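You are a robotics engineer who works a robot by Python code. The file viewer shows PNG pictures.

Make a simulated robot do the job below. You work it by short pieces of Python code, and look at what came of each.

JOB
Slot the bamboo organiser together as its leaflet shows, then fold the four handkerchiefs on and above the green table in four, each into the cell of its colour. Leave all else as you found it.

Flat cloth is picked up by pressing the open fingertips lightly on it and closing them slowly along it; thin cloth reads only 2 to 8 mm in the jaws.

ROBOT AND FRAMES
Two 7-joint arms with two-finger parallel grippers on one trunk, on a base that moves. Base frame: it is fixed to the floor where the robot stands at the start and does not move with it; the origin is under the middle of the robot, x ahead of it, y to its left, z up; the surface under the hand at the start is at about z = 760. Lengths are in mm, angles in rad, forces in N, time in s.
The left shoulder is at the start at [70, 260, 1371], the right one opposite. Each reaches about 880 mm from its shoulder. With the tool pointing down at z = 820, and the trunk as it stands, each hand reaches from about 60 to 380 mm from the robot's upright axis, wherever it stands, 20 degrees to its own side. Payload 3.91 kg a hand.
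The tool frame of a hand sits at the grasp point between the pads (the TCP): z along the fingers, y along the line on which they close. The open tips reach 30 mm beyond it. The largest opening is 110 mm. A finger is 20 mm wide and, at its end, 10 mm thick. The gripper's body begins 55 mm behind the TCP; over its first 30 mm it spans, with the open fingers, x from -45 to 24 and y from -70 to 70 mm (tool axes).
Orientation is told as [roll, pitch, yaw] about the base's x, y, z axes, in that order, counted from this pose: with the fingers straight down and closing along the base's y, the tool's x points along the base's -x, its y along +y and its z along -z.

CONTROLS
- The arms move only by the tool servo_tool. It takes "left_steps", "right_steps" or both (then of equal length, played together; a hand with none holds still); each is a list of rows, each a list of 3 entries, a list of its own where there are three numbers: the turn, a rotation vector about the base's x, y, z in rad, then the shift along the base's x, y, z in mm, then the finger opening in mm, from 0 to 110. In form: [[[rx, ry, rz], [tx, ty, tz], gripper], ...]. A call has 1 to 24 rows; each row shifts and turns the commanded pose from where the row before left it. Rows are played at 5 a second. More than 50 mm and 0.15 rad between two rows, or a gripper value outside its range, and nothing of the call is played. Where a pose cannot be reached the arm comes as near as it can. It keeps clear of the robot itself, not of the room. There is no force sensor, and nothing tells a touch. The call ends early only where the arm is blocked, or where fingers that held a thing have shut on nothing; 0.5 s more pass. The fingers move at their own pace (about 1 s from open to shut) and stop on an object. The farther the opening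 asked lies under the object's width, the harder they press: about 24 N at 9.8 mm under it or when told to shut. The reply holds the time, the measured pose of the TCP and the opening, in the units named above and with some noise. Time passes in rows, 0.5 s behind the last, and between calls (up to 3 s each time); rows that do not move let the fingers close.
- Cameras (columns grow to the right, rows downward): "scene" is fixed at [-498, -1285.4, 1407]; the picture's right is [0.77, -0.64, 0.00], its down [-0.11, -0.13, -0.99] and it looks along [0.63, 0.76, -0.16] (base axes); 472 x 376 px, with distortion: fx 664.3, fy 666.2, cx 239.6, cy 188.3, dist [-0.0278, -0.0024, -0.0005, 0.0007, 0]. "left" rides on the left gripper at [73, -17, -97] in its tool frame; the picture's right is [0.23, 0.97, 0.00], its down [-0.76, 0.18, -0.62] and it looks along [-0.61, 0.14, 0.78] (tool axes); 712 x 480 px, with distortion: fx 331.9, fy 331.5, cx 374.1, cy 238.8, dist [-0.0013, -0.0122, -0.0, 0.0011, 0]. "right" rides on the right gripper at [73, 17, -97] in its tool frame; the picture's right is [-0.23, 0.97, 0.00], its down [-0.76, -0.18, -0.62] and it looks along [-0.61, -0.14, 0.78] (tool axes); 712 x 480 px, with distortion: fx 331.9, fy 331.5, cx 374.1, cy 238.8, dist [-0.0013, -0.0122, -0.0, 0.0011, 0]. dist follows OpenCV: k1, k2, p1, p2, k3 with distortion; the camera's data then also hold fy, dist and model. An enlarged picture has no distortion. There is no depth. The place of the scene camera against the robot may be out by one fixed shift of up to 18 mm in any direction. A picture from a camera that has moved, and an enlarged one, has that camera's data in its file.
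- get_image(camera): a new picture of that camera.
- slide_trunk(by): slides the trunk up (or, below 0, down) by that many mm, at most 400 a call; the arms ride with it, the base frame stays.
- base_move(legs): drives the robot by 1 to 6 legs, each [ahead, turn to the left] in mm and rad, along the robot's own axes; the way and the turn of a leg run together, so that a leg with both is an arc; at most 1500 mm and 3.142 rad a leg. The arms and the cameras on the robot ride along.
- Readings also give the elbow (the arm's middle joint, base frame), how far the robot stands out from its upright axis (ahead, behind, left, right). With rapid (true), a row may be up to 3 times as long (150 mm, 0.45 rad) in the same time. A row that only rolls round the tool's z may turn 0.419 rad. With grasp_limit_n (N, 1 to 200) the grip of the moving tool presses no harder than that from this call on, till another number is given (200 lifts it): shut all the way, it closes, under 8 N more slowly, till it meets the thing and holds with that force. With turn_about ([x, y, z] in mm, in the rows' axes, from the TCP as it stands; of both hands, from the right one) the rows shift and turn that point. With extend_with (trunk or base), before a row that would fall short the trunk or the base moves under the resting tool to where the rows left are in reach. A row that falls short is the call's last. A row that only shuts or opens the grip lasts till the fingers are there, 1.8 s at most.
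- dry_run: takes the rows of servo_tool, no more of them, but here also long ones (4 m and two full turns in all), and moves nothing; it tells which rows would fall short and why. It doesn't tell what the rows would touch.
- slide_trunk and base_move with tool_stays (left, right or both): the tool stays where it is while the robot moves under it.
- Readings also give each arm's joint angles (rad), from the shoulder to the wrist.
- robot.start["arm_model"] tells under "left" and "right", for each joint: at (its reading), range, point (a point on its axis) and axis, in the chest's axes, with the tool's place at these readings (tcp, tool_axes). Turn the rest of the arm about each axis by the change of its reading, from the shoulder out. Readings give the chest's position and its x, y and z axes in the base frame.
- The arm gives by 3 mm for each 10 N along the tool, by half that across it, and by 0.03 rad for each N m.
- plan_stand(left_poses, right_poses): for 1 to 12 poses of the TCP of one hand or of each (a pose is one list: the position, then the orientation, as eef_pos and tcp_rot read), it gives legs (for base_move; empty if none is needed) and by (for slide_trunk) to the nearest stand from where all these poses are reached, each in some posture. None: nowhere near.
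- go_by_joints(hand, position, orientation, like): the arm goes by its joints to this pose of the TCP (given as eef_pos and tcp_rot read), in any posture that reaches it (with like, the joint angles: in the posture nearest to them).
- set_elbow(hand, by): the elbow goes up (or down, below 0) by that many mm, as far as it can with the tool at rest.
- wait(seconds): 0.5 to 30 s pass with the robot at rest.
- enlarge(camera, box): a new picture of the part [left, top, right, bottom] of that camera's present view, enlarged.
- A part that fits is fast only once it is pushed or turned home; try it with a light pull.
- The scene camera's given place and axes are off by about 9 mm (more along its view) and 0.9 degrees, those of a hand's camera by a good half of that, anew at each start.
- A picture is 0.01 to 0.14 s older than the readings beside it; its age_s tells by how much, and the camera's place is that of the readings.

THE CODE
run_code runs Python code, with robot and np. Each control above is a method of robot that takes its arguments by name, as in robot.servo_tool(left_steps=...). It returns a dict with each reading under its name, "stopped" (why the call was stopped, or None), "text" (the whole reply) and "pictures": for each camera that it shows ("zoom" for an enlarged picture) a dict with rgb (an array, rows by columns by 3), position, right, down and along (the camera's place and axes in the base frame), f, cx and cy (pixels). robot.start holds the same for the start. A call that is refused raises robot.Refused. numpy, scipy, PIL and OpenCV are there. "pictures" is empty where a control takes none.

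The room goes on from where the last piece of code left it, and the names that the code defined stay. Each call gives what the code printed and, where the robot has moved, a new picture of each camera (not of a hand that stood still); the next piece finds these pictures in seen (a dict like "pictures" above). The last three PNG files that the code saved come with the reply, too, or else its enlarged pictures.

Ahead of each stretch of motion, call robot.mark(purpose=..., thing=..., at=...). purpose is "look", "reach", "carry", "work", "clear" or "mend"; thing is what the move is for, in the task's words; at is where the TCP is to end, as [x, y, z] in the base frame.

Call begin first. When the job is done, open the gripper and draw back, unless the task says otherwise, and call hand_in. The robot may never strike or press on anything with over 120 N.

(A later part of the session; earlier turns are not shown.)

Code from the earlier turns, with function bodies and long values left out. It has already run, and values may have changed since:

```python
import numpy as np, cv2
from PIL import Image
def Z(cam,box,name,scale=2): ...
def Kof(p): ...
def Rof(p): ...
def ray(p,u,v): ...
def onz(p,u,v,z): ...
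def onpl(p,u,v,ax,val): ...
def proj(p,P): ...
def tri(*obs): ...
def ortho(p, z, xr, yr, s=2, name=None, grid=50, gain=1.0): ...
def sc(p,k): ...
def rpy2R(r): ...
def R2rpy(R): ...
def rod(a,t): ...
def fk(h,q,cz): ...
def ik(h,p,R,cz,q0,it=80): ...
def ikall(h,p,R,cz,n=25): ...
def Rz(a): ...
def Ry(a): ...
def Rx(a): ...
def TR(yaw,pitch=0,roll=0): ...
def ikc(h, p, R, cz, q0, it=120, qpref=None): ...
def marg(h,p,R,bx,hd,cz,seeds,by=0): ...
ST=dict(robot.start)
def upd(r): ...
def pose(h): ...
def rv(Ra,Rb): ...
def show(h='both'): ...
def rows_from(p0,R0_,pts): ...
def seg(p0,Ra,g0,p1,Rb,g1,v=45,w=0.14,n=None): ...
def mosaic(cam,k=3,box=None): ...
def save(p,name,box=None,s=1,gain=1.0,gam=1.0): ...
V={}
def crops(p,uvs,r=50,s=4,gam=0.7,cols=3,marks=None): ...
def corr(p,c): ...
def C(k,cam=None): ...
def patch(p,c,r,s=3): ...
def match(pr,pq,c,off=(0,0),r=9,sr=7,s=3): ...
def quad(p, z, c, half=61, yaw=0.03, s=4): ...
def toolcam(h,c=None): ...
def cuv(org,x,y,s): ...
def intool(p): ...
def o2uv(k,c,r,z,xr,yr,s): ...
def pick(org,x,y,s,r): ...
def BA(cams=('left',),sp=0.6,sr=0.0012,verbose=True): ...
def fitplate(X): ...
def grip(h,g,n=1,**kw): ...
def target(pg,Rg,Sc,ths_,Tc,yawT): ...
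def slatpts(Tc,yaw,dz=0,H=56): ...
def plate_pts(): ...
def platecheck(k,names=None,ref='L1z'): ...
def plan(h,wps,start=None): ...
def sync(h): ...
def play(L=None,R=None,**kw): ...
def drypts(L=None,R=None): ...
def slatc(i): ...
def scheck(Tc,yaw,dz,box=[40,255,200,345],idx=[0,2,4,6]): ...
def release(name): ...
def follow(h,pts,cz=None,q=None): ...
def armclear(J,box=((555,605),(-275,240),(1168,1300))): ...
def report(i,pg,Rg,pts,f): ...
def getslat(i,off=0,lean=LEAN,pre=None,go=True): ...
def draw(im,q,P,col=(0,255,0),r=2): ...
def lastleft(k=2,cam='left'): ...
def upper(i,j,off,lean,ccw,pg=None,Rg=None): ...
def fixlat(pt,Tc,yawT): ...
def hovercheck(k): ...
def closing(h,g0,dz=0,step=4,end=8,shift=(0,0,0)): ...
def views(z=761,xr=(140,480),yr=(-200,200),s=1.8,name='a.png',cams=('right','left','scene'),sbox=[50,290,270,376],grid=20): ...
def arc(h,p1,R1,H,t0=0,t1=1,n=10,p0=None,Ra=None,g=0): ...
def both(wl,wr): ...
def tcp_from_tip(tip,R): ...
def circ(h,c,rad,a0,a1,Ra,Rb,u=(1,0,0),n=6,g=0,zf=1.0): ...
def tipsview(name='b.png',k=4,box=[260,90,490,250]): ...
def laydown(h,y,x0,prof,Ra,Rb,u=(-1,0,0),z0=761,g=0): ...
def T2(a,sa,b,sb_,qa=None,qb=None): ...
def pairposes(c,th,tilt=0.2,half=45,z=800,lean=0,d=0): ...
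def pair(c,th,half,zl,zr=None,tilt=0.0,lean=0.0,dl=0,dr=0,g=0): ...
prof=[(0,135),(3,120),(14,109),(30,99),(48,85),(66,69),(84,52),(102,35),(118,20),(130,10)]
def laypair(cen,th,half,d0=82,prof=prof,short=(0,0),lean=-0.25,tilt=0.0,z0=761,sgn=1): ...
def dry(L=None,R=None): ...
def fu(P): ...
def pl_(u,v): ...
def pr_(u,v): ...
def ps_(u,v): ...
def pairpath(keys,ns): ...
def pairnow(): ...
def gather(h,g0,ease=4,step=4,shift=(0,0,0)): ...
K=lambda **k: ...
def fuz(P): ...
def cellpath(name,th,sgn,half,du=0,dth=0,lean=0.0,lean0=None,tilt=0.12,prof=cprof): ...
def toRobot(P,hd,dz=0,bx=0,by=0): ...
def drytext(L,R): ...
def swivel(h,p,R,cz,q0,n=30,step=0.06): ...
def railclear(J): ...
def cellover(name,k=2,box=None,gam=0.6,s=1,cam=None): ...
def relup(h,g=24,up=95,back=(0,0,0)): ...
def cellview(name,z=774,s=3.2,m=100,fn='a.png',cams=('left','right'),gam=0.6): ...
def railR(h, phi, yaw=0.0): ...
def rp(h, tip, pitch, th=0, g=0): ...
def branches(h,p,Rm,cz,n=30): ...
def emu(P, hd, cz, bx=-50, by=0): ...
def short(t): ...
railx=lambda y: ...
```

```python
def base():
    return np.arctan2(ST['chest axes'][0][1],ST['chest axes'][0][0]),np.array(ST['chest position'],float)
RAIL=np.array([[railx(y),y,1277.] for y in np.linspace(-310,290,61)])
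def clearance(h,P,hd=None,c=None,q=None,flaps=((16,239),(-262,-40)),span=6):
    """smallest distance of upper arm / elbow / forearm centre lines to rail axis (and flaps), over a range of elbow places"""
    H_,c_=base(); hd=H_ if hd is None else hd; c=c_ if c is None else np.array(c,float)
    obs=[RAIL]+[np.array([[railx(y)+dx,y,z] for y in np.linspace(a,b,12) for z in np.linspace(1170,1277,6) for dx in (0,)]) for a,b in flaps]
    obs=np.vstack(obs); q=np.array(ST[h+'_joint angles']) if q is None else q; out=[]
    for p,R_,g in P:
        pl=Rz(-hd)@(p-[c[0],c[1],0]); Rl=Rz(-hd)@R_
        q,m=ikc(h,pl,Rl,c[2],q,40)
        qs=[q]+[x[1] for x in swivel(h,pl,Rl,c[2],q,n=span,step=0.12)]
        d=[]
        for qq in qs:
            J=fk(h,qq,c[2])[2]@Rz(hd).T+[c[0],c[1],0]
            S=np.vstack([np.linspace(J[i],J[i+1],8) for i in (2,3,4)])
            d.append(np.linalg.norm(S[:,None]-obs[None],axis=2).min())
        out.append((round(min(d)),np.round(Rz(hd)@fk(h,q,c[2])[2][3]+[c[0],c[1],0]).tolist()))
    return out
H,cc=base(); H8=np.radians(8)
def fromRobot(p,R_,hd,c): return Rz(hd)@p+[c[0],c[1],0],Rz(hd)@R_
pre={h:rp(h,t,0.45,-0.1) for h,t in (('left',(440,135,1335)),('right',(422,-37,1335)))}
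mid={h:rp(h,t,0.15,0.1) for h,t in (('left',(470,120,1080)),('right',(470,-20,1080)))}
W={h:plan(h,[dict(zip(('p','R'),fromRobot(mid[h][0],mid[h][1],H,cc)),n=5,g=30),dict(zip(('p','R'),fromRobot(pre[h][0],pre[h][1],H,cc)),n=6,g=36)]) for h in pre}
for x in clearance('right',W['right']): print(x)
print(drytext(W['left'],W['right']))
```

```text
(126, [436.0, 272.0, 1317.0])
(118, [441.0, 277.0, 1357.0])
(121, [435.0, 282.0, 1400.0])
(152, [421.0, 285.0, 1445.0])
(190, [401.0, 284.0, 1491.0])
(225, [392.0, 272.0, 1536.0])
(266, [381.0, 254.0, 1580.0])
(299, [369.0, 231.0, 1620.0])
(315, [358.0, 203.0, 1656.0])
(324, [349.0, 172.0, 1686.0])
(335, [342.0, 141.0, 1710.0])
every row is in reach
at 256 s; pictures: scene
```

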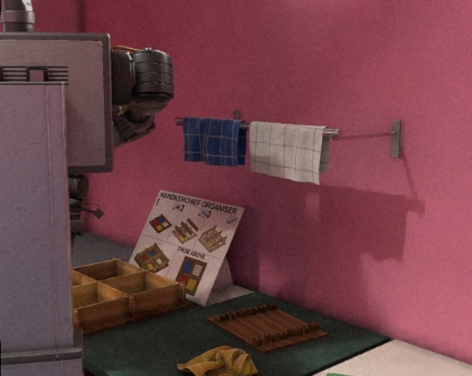

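```python
robot.mark(purpose='reach',thing='blue handkerchief',at=[560,214,1300])
r=play(W['left'],W['right'])
assert not r['stopped'] and ST['right_elbow'][2]>1500
r=upd(robot.base_move(legs=[[0,float(H8-H)],[-50,0]])); print(r['stopped'],base()); sync('left');sync('right'); show()
```

```text
left err [-1.16 -0.2   0.29] [-0.      0.      0.0027]
left [  73.2  441.8 1362.3] [ 0.45   0.    -0.572] w 35.5 q [ 2.43  0.39 -1.77  2.36 -1.24  0.22  1.89] elb [-194.0, 449.0, 1665.0] cz 1395.8 t 259.6
right err [-0.61  1.13 -0.21] [ 0.0039  0.0023 -0.0029]
right [ 218.5  348.5 1361.8] [-0.452 -0.004  2.564] w 34.8 q [ 2.47  0.04 -1.74  2.18 -1.23  0.3   2.23] elb [362.0, 164.0, 1689.0] cz 1395.8 t 259.6
None (np.float64(0.14198191063156673), array([ -51.2,   -7.3, 1395.8]))
left [ 351.9  187.9 1362.4] [ 0.45   0.    -1.527] w 35.5 q [ 2.43  0.39 -1.77  2.36 -1.24  0.22  1.89] elb [205.0, 410.0, 1665.0] cz 1395.8 t 263.7
right [ 359.3   15.5 1362.5] [-0.454 -0.004  1.611] w 34.8 q [ 2.47  0.04 -1.74  2.18 -1.23  0.3   2.23] elb [293.0, -207.0, 1689.0] cz 1395.8 t 263.7
at 264 s; pictures: scene, right, left
```

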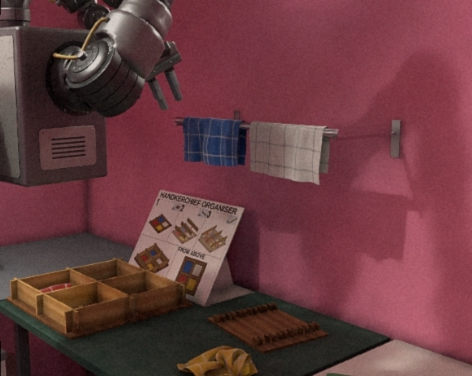

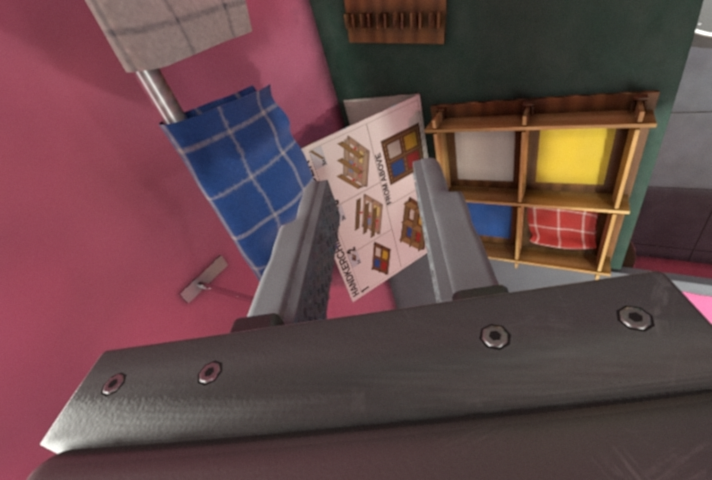

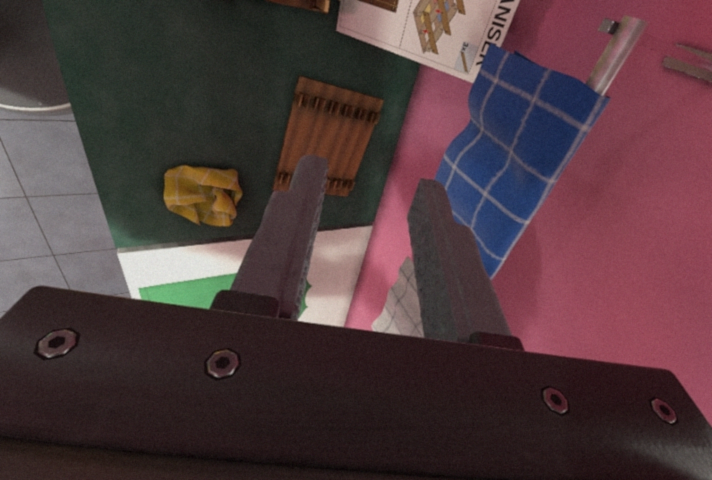

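```python
V['lz']=mosaic('left',5,[425,5,660,290]); V['rz']=mosaic('right',5,[110,50,330,290]); V['sz']=mosaic('scene',6,[170,105,255,175])
save(V['lz'],'a.png',gam=0.6,s=0.8); save(V['rz'],'b.png',gam=0.6,s=0.9); save(V['sz'],'c.png',gam=0.6,s=2.2)
```

```text
at 264 s; pictures: a.png, b.png, c.png
```

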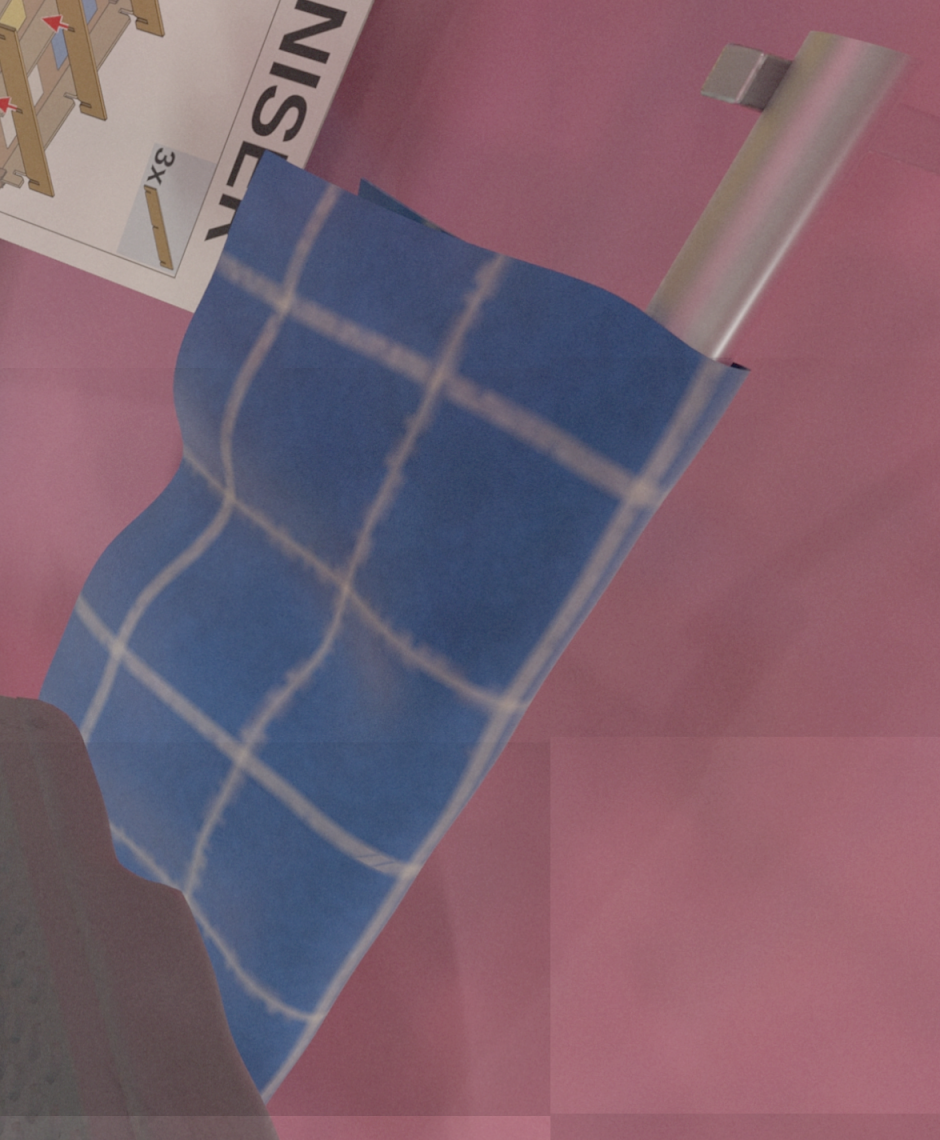

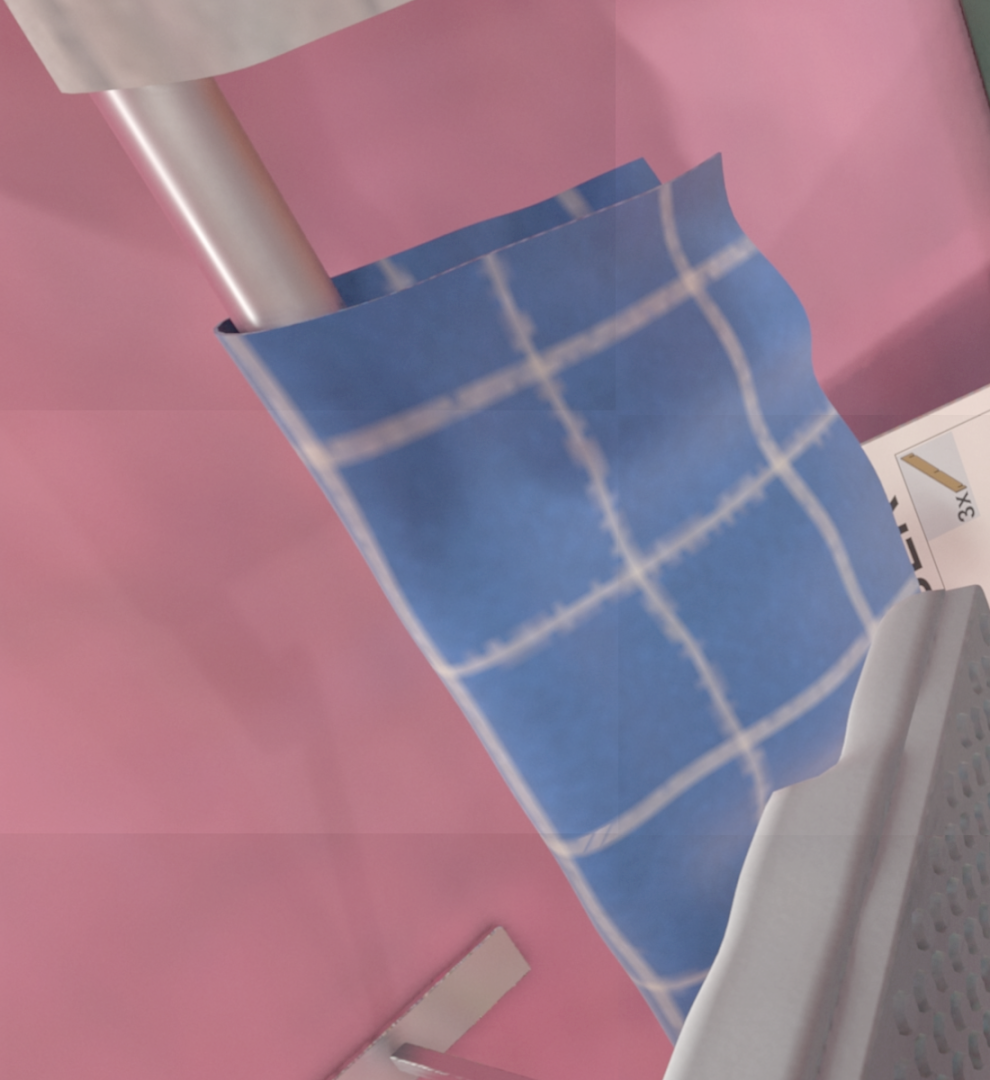

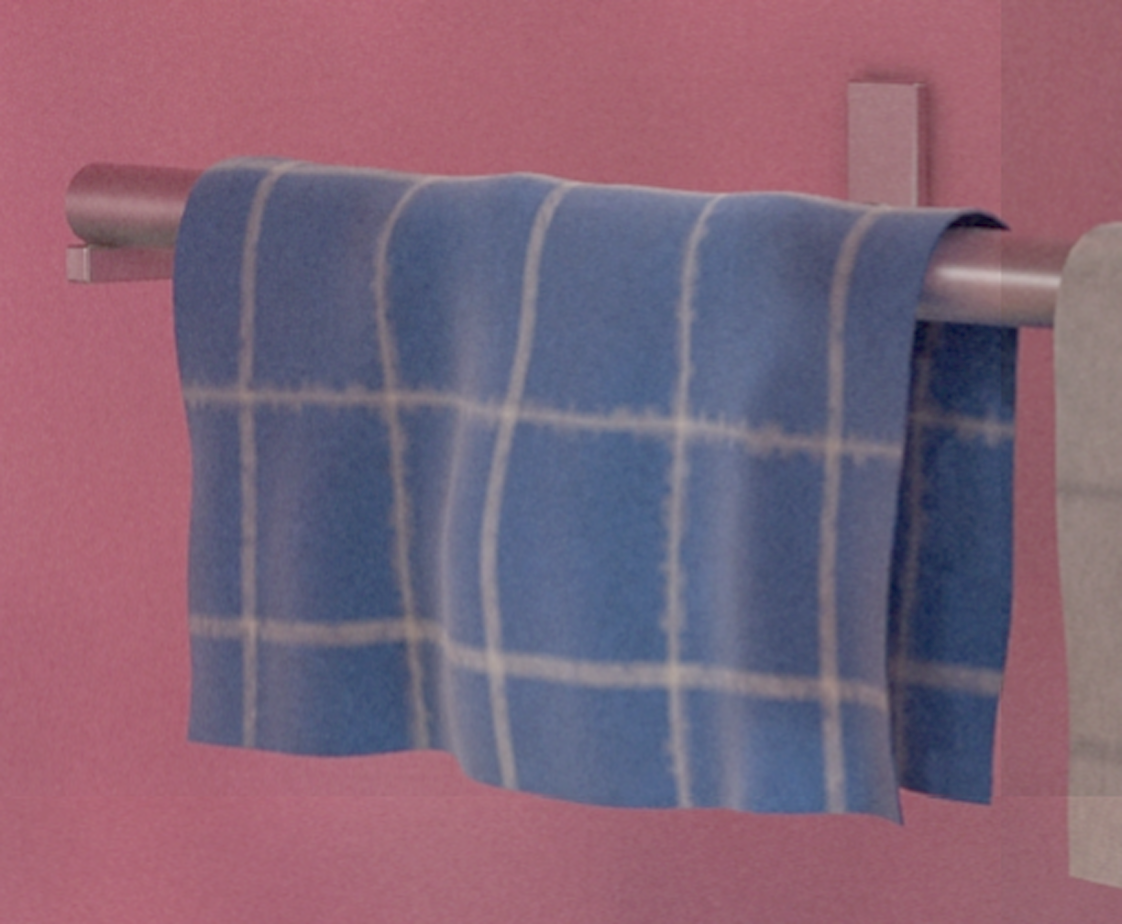

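```python
ql=C('lz');qr=C('rz');qs_=C('sz')
o_=lambda q,uv,s:(q,(uv[0]+.5)/s-.5,(uv[1]+.5)/s-.5)
Lp=lambda *uv:o_(ql,uv,0.8); Rp=lambda *uv:o_(qr,uv,0.9); Sp=lambda *uv:o_(qs_,uv,2.2)
CLN=[tri(Lp(640,492),Sp(285,165)),tri(Lp(510,706),Rp(658,985),Sp(430,179)),tri(Lp(410,868),Rp(565,850),Sp(565,186)),tri(Lp(315,1018),Rp(452,675),Sp(718,199)),tri(Rp(330,465),Sp(875,210))]
for x in CLN: print(x)
print('end -y',tri(Rp(235,335),Sp(962,214)))
print('corners front',tri(Lp(265,150),Sp(189,741)),tri(Rp(720,153),Sp(903,824)),'back',tri(Rp(645,158),Sp(992,804)))
print('75 lines',tri(Lp(437,380),Sp(246,398)),tri(Rp(540,370),Sp(833,448)),'back',tri(Rp(385,262),Sp(1014,433)),'front edge',tri(Rp(490,255),Sp(899,452)))
from scipy.optimize import least_squares
sil=[Lp(808,32),Lp(650,308),Lp(912,58),Lp(728,352),Rp(90,95),Rp(235,322),Rp(215,78),Rp(342,305),Sp(100,163),Sp(195,170),Sp(95,246),Sp(175,248),Sp(1008,230),Sp(1075,232),Sp(918,319),Sp(1055,326)]
def res(v):
    a=np.array([v[0],0,v[1]]); d=np.array([v[2],1,v[3]]); d/=np.linalg.norm(d); out=[]
    for s in sil:
        o,w=ray(*s); n=np.cross(w,d); out.append(abs((a-o)@n)/np.linalg.norm(n)-v[4])
    return out
fit=least_squares(res,[577,1277,-0.037,0,10]); print(fit.x,np.round(fit.fun,1))
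for P,_ in CLN: print(round(P[1]),round(P[0]-fit.x[0]-fit.x[2]*P[1],1),round(P[2]-fit.x[1]-fit.x[3]*P[1],1))
```

```text
(array([ 565.28,  211.29, 1291.48]), [0.2, 0.2])
(array([ 569.21,  164.16, 1290.44]), [1.4, 1.9, 1.4])
(array([ 571.32,  121.46, 1291.37]), [1.3, 1.9, 1.7])
(array([ 572.78,   74.55, 1291.82]), [1.4, 1.3, 1.6])
(array([ 572.07,   27.75, 1291.44]), [0.1, 0.1])
end -y (array([ 573.87,    3.34, 1292.42]), [0.6, 0.6])
corners front (array([ 559.82,  239.07, 1169.1 ]), [0.6, 0.6]) (array([ 567.73,   12.33, 1174.97]), [0.5, 0.5]) back (array([ 588.95,   11.42, 1177.03]), [0.1, 0.1])
75 lines (array([ 557.34,  213.88, 1243.86]), [0.9, 0.9]) (array([ 564.57,   30.33, 1246.28]), [0.5, 0.5]) back (array([ 590.14,    7.12, 1249.29]), [0.1, 0.1]) front edge (array([ 561.91,    7.41, 1247.29]), [0.3, 0.3])
[ 576.72 1280.61   -0.03   -0.      8.51] [-0.2 -1.  -0.9 -0.4  0.2 -0.1  0.4 -0.2  0.2  0.2  0.5 -0.5  0.2  0.7  1.   0.1]
211 -4.8 11.8
164 -2.3 10.5
121 -1.6 11.3
75 -1.6 11.5
28 -3.8 10.9
at 264 s; pictures: none, as the robot has not moved
```

```python
rail=lambda y:np.array([576.7-0.03*y,y,1280.6])
RAIL=np.array([rail(y) for y in np.linspace(-310,290,61)]); railx=lambda y:rail(y)[0]
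gam=0.28; ax=Rz(0.03)@Ry(-gam)@np.array([0,0,-1.])
ys={'left':213,'right':24}
def at_rail(h,depth,g): return rp(h,rail(ys[h])+ax*depth,gam,0.03,g)
W={}
for h in ys:
    a=at_rail(h,-55,38); b=at_rail(h,-22,38)
    W[h]=plan(h,[dict(p=a[0]+[-15,0,5],R=a[1],g=38,n=5),dict(p=b[0],n=2)])
full={h:W[h]+[at_rail(h,5,38),at_rail(h,-60,0)] for h in ys}
dry(full['left'],full['right'])
robot.mark(purpose='reach',thing='blue handkerchief',at=[float(x) for x in at_rail('left',5,0)[0]])
r=play(W['left'],W['right'])
def railover(cam,k=3,box=[230,40,520,300]):
    V['t']=mosaic(cam,k,box); q=C('t'); im=np.clip(255*(V['t']['rgb']/255.)**0.6,0,255).astype(np.uint8).copy()
    draw(im,q,[rail(y) for y in np.arange(-320,300,5)],(0,255,0),1); return im
Image.fromarray(np.hstack([railover('left'),railover('right')])).save('a.png')
```

```text
left err [ 2.15 -0.17 -0.47] [ 0.     -0.001   0.0018]
left [ 558.1  212.4 1330.1] [ 0.281  0.    -1.539] w 38.5 q [ 2.19  0.2  -2.07  1.42 -1.16  0.4   1.11] elb [288.0, 354.0, 1601.0] cz 1394.9 t 266.2
right err [ 2.58  0.53 -0.77] [ 0.002  -0.0009  0.0012]
right [ 564.2   24.1 1329.8] [-0.281 -0.002  1.602] w 37.8 q [ 2.22  0.   -2.09  1.38 -1.17  0.45  1.47] elb [361.0, -185.0, 1611.0] cz 1394.9 t 266.2
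at 266 s; pictures: scene, right, left, a.png
```

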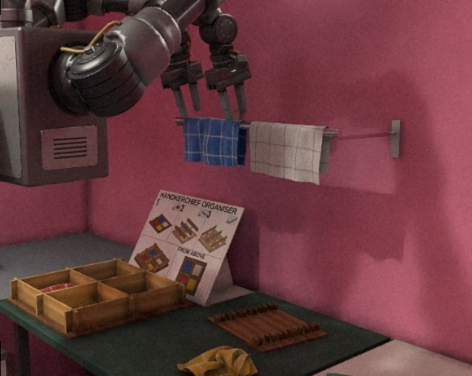

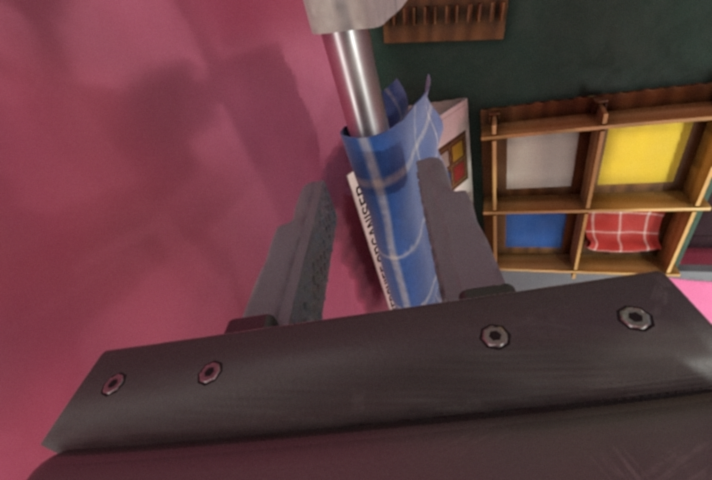

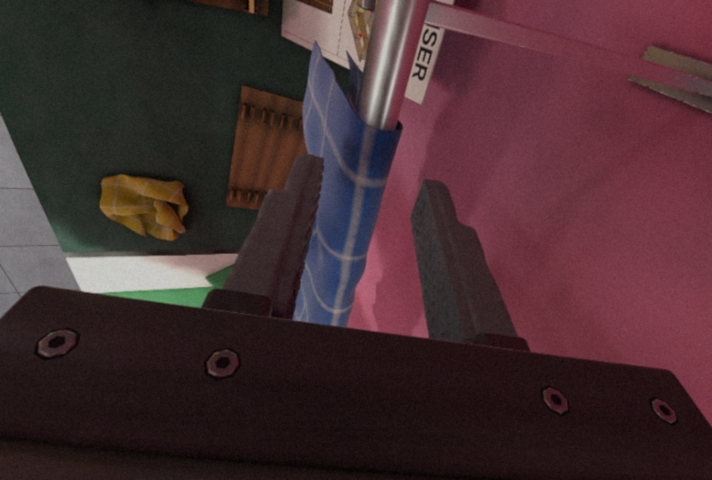

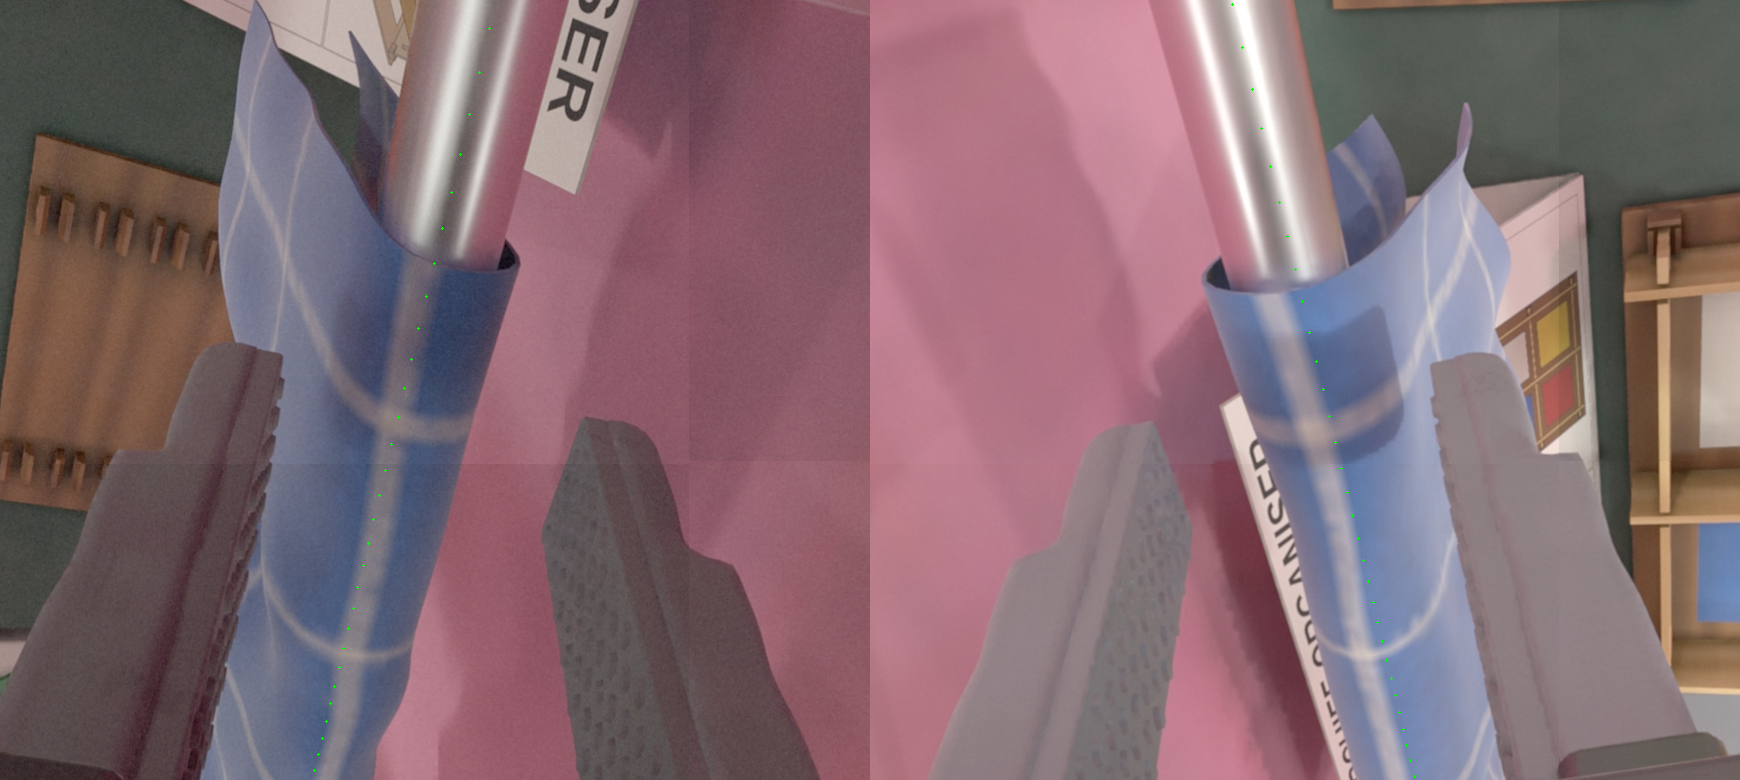

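```python
sync('left');sync('right')
gams={'left':0.42,'right':0.2}
def at_rail(h,depth,g):
    ax=Rz(0.03)@Ry(-gams[h])@np.array([0,0,-1.]); return rp(h,rail(ys[h])+[0.4,0,0]+ax*depth,gams[h],0.03,g)
W={h:plan(h,[dict(p=at_rail(h,-10,0)[0],R=at_rail(h,0,0)[1],n=2),dict(p=at_rail(h,5.5,0)[0],n=2)]) for h in ys}
dry(W['left'],W['right']); r=play(W['left'],W['right'])
r=play([at_rail('left',5.5,0)],[at_rail('right',5.5,0)],grasp_limit_n=12)
tipsview('a.png',4,[270,70,480,260]); save(mosaic('scene',6,[170,85,265,175]),'b.png',gam=0.6,s=1.8)
```

```text
left err [ 0.58  0.5  -0.57] [-0.0001  0.003   0.0018]
left [ 561.3  213.2 1302.4] [ 0.417  0.    -1.539] w 38.5 q [ 2.16  0.26 -2.07  1.58 -1.07  0.17  1.23] elb [289.0, 375.0, 1590.0] cz 1395.9 t 268.2
right err [-1.51 -1.05  0.99] [-0.0019 -0.0021 -0.0008]
right [ 570.    22.8 1305.6] [-0.202  0.002  1.6  ] w 37.8 q [ 2.16 -0.02 -2.11  1.3  -1.17  0.51  1.41] elb [372.0, -177.0, 1593.0] cz 1395.9 t 268.2
left err [-0.02  0.2  -1.07] [-0.0022  0.0079  0.0018]
left [ 560.7  212.9 1301.9] [ 0.412 -0.002 -1.539] w 20.2 q [ 2.16  0.26 -2.07  1.58 -1.07  0.18  1.23] elb [289.0, 375.0, 1590.0] cz 1395.8 t 269.6
right err [-0.11 -0.95  1.09] [-0.009  -0.0013  0.0032]
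right [ 571.4   22.9 1305.7] [-0.201  0.009  1.604] w 20.3 q [ 2.16 -0.02 -2.12  1.28 -1.17  0.52  1.41] elb [371.0, -174.0, 1593.0] cz 1395.8 t 269.6
at 270 s; pictures: scene, right, left, a.png, b.png
```

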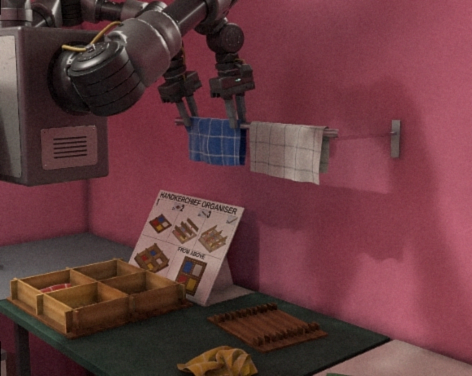

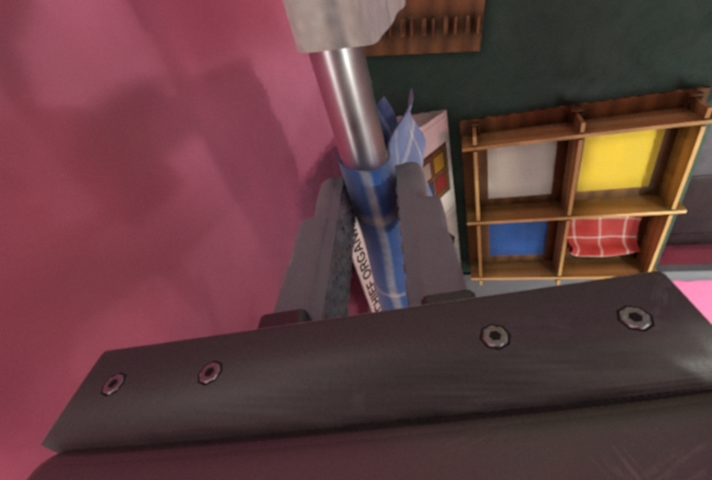

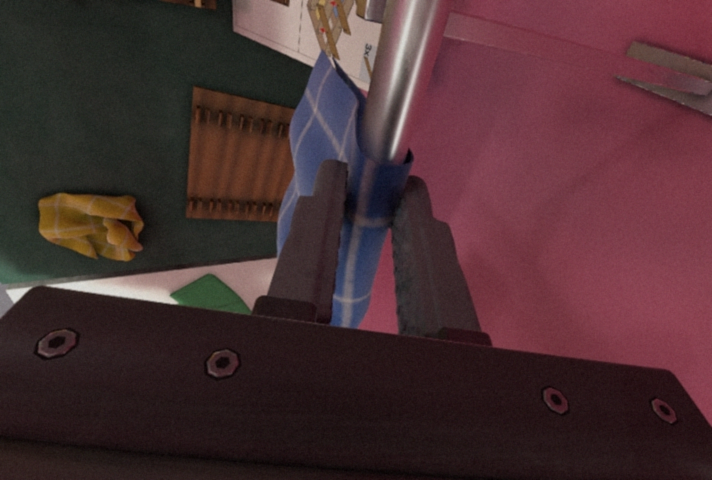

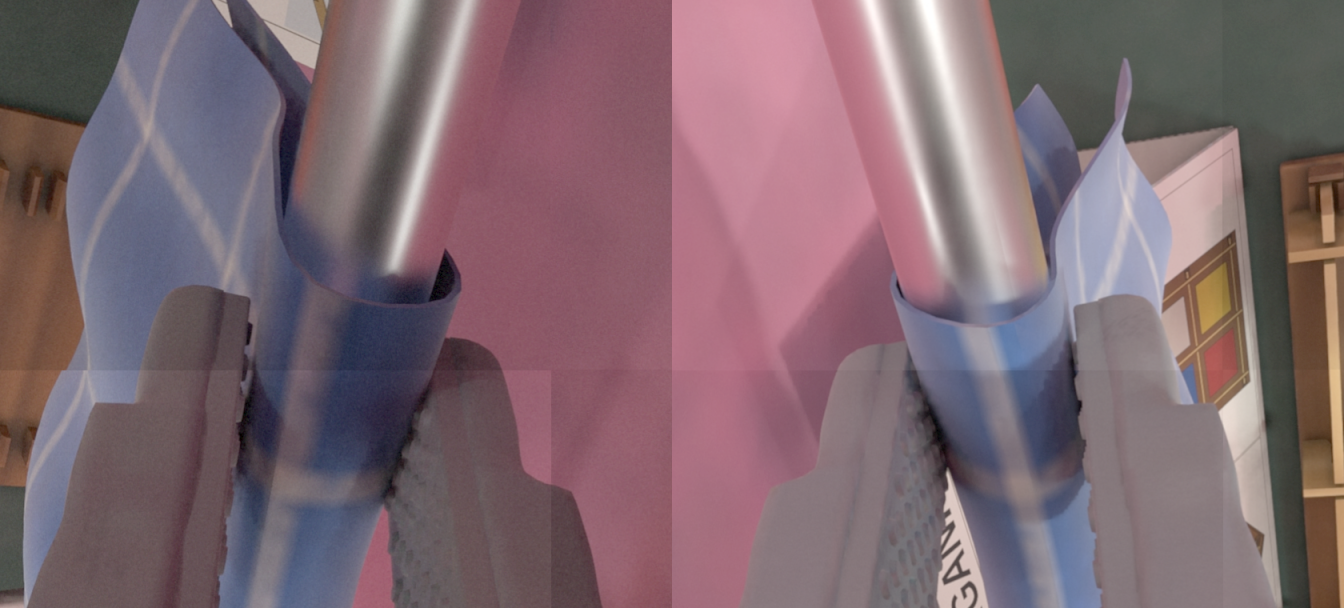

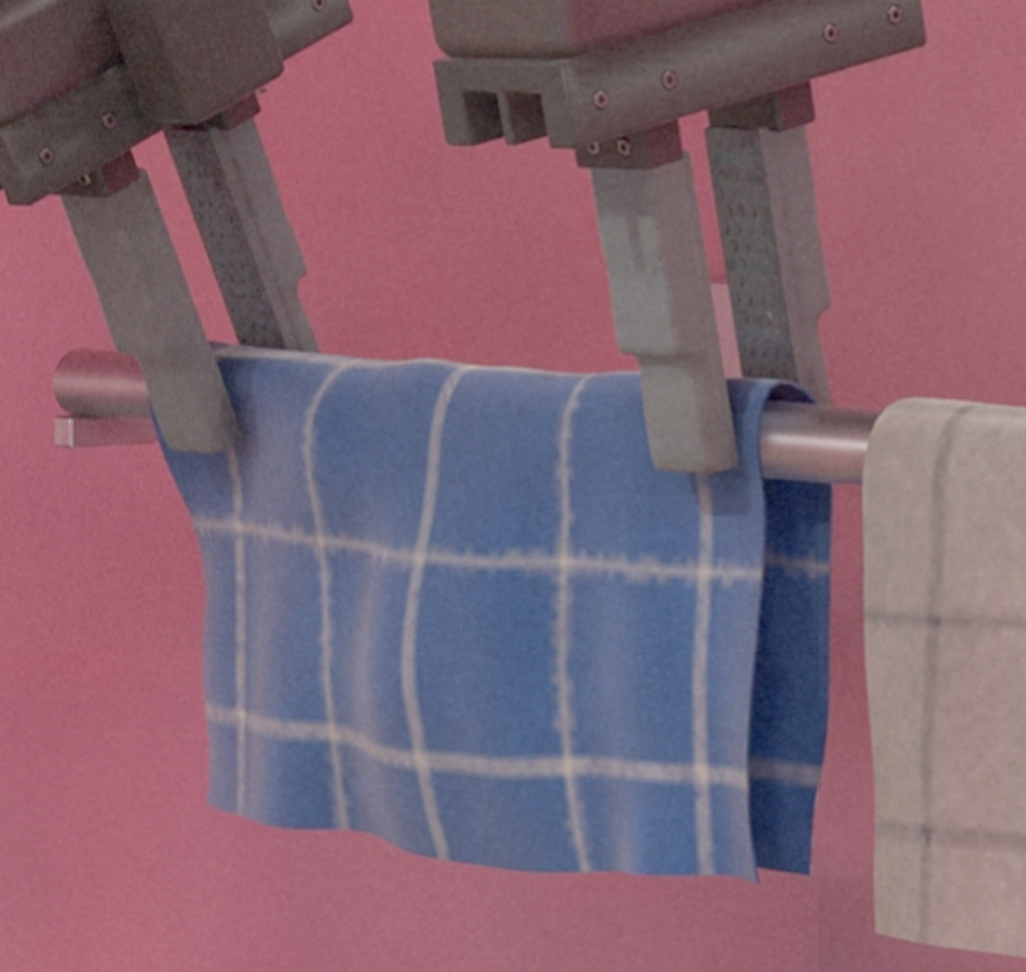

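```python
robot.mark(purpose='work',thing='blue handkerchief',at=[float(x) for x in at_rail('left',-20,0)[0]])
dep=[3,0.5,-2,-4,-6,-8,-10,-12,-15,-19]
r=play([at_rail('left',d,0) for d in dep],[at_rail('right',d,0) for d in dep])
tipsview('a.png',4,[270,70,480,260]); save(mosaic('scene',6,[170,85,265,175]),'b.png',gam=0.6,s=1.8)
```

```text
left err [ 0.36  1.2  -0.44] [-0.0021  0.0049 -0.0052]
left [ 551.1  213.6 1324.9] [ 0.415 -0.002 -1.546] w 2.5 q [ 2.2   0.27 -2.05  1.61 -1.1   0.2   1.23] elb [278.0, 379.0, 1603.0] cz 1395.8 t 272.5
right err [-1.25 -1.01  1.48] [-0.002   0.0009  0.0012]
right [ 565.4   22.7 1330.1] [-0.199  0.002  1.602] w 2.3 q [ 2.2  -0.02 -2.1   1.28 -1.2   0.56  1.39] elb [363.0, -176.0, 1606.0] cz 1395.8 t 272.5
at 274 s; pictures: scene, right, left, a.png, b.png
```

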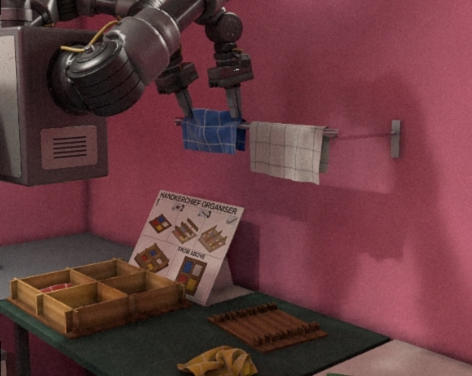

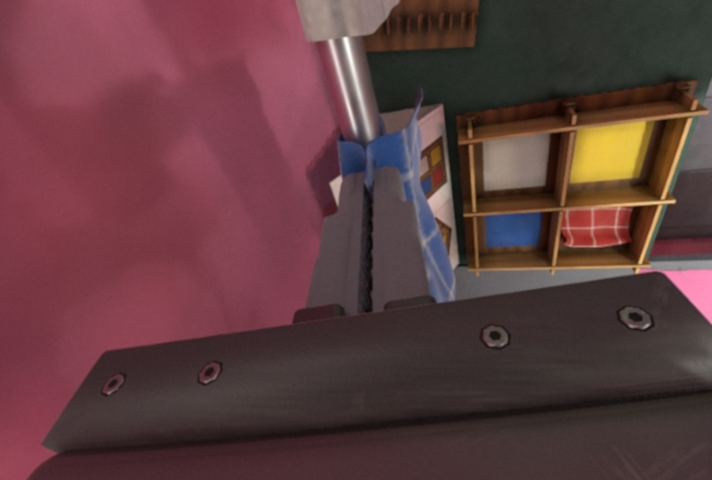

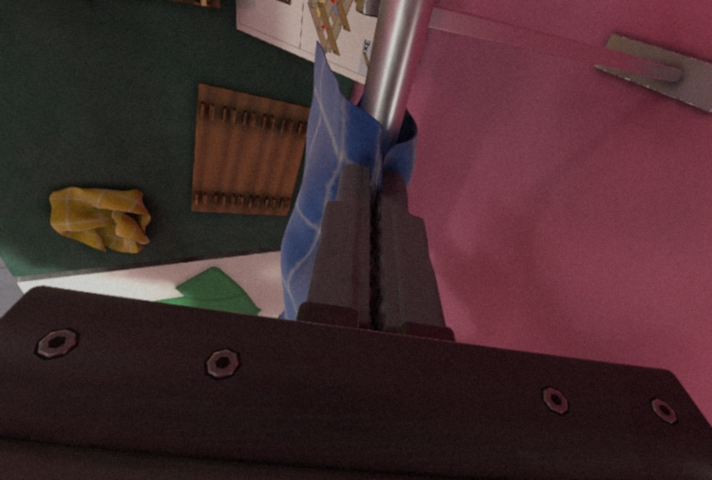

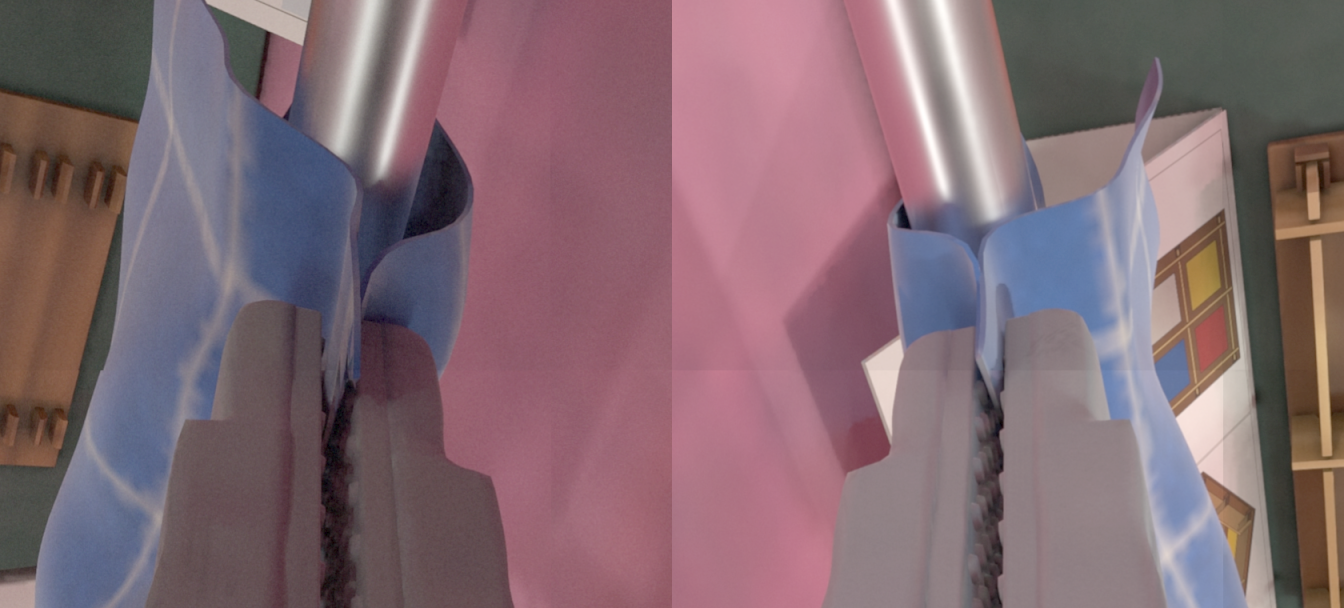

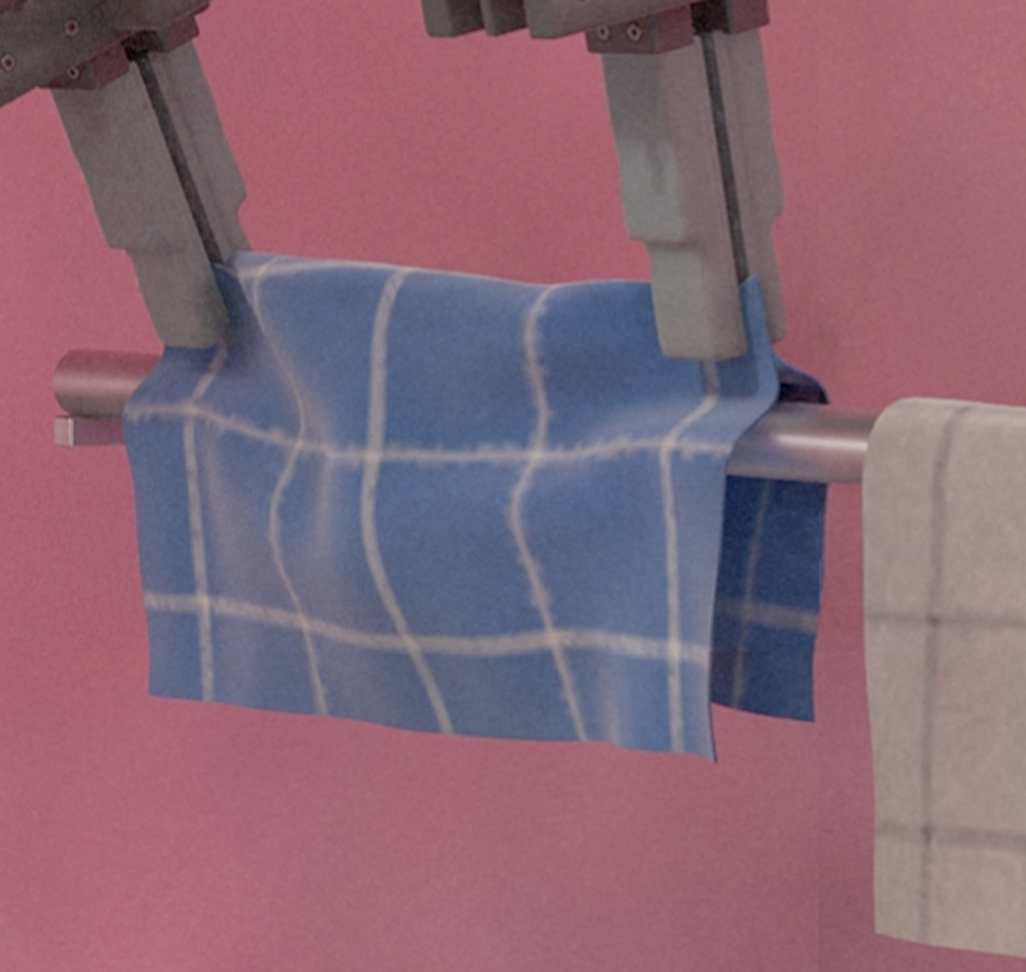

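```python
cen=np.array([325,32.]); th=np.radians(50); f_=Rz(th)@np.array([1,0,0.])
K=lambda **k:dict(dict(tilt=0.0,lean=0,g=0),**k)
k1=K(c=[545,118.5],th=0.03,half=95.5,zl=1340,lean=-0.28)
keys=[k1,K(c=[490,116],th=0.03,half=96,zl=1350,lean=-0.25),K(c=[440,110],th=0.08,half=96.5,zl=1305,lean=-0.2),K(c=[400,95],th=0.4,half=96.5,zl=1110,lean=-0.1),K(c=cen+f_[:2]*72,th=th,half=96.5,zl=900,lean=0)]
L,R=pairpath([k1]+keys,[1,2,2,5,6])
L=plan('left',[dict(p=L[0][0],R=L[0][1],n=3)])+L[1:]; R=plan('right',[dict(p=R[0][0],R=R[0][1],n=3)])+R[1:]
profb=[(round(d*0.88),round(10+(h-10)*0.86)) for d,h in prof]; print(profb)
L2,R2=laypair(cen,th,96.5,d0=72,prof=profb)
print([x[0] for x in clearance('right',R[::2],flaps=((-262,-40),),span=3)],[x[0] for x in clearance('left',L[::2],flaps=((-262,-40),),span=3)])
dry(L+L2,R+R2)
robot.mark(purpose='carry',thing='blue handkerchief',at=[float(x) for x in L[-1][0]])
r=play(L,R,grasp_limit_n=200)
V['s']=mosaic('scene',6,[90,255,220,375]); save(V['s'],'b.png',gam=0.6,s=1.5); tipsview('a.png',3,[220,30,540,300])
```

```text
[(0, 118), (3, 105), (12, 95), (26, 87), (42, 74), (58, 61), (74, 46), (90, 32), (104, 19), (114, 10)]
[254, 285, 314, 295, 234, 184, 154, 138, 130] [254, 285, 314, 301, 259, 236, 237, 236, 227]
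left err [ 0.34  0.42 -0.3 ] [ 0.0002 -0.0028  0.0021]
left [297.7 149.6 929.7] [ 0.002 -0.002 -0.696] w 2.3 q [ 1.42  0.15 -2.2   1.95 -1.   -0.37  2.47] elb [346.0, 344.0, 1321.0] cz 1395.7 t 277.7
right err [-0.9  -1.33  0.8 ] [-0.007  -0.0006 -0.0015]
right [444.3  23.8 930.8] [0.005 0.005 2.442] w 2.2 q [ 1.47 -0.05 -2.23  1.39 -0.92  0.01  0.75] elb [420.0, -159.0, 1340.0] cz 1395.7 t 277.7
at 279 s; pictures: scene, right, left, b.png, a.png
```

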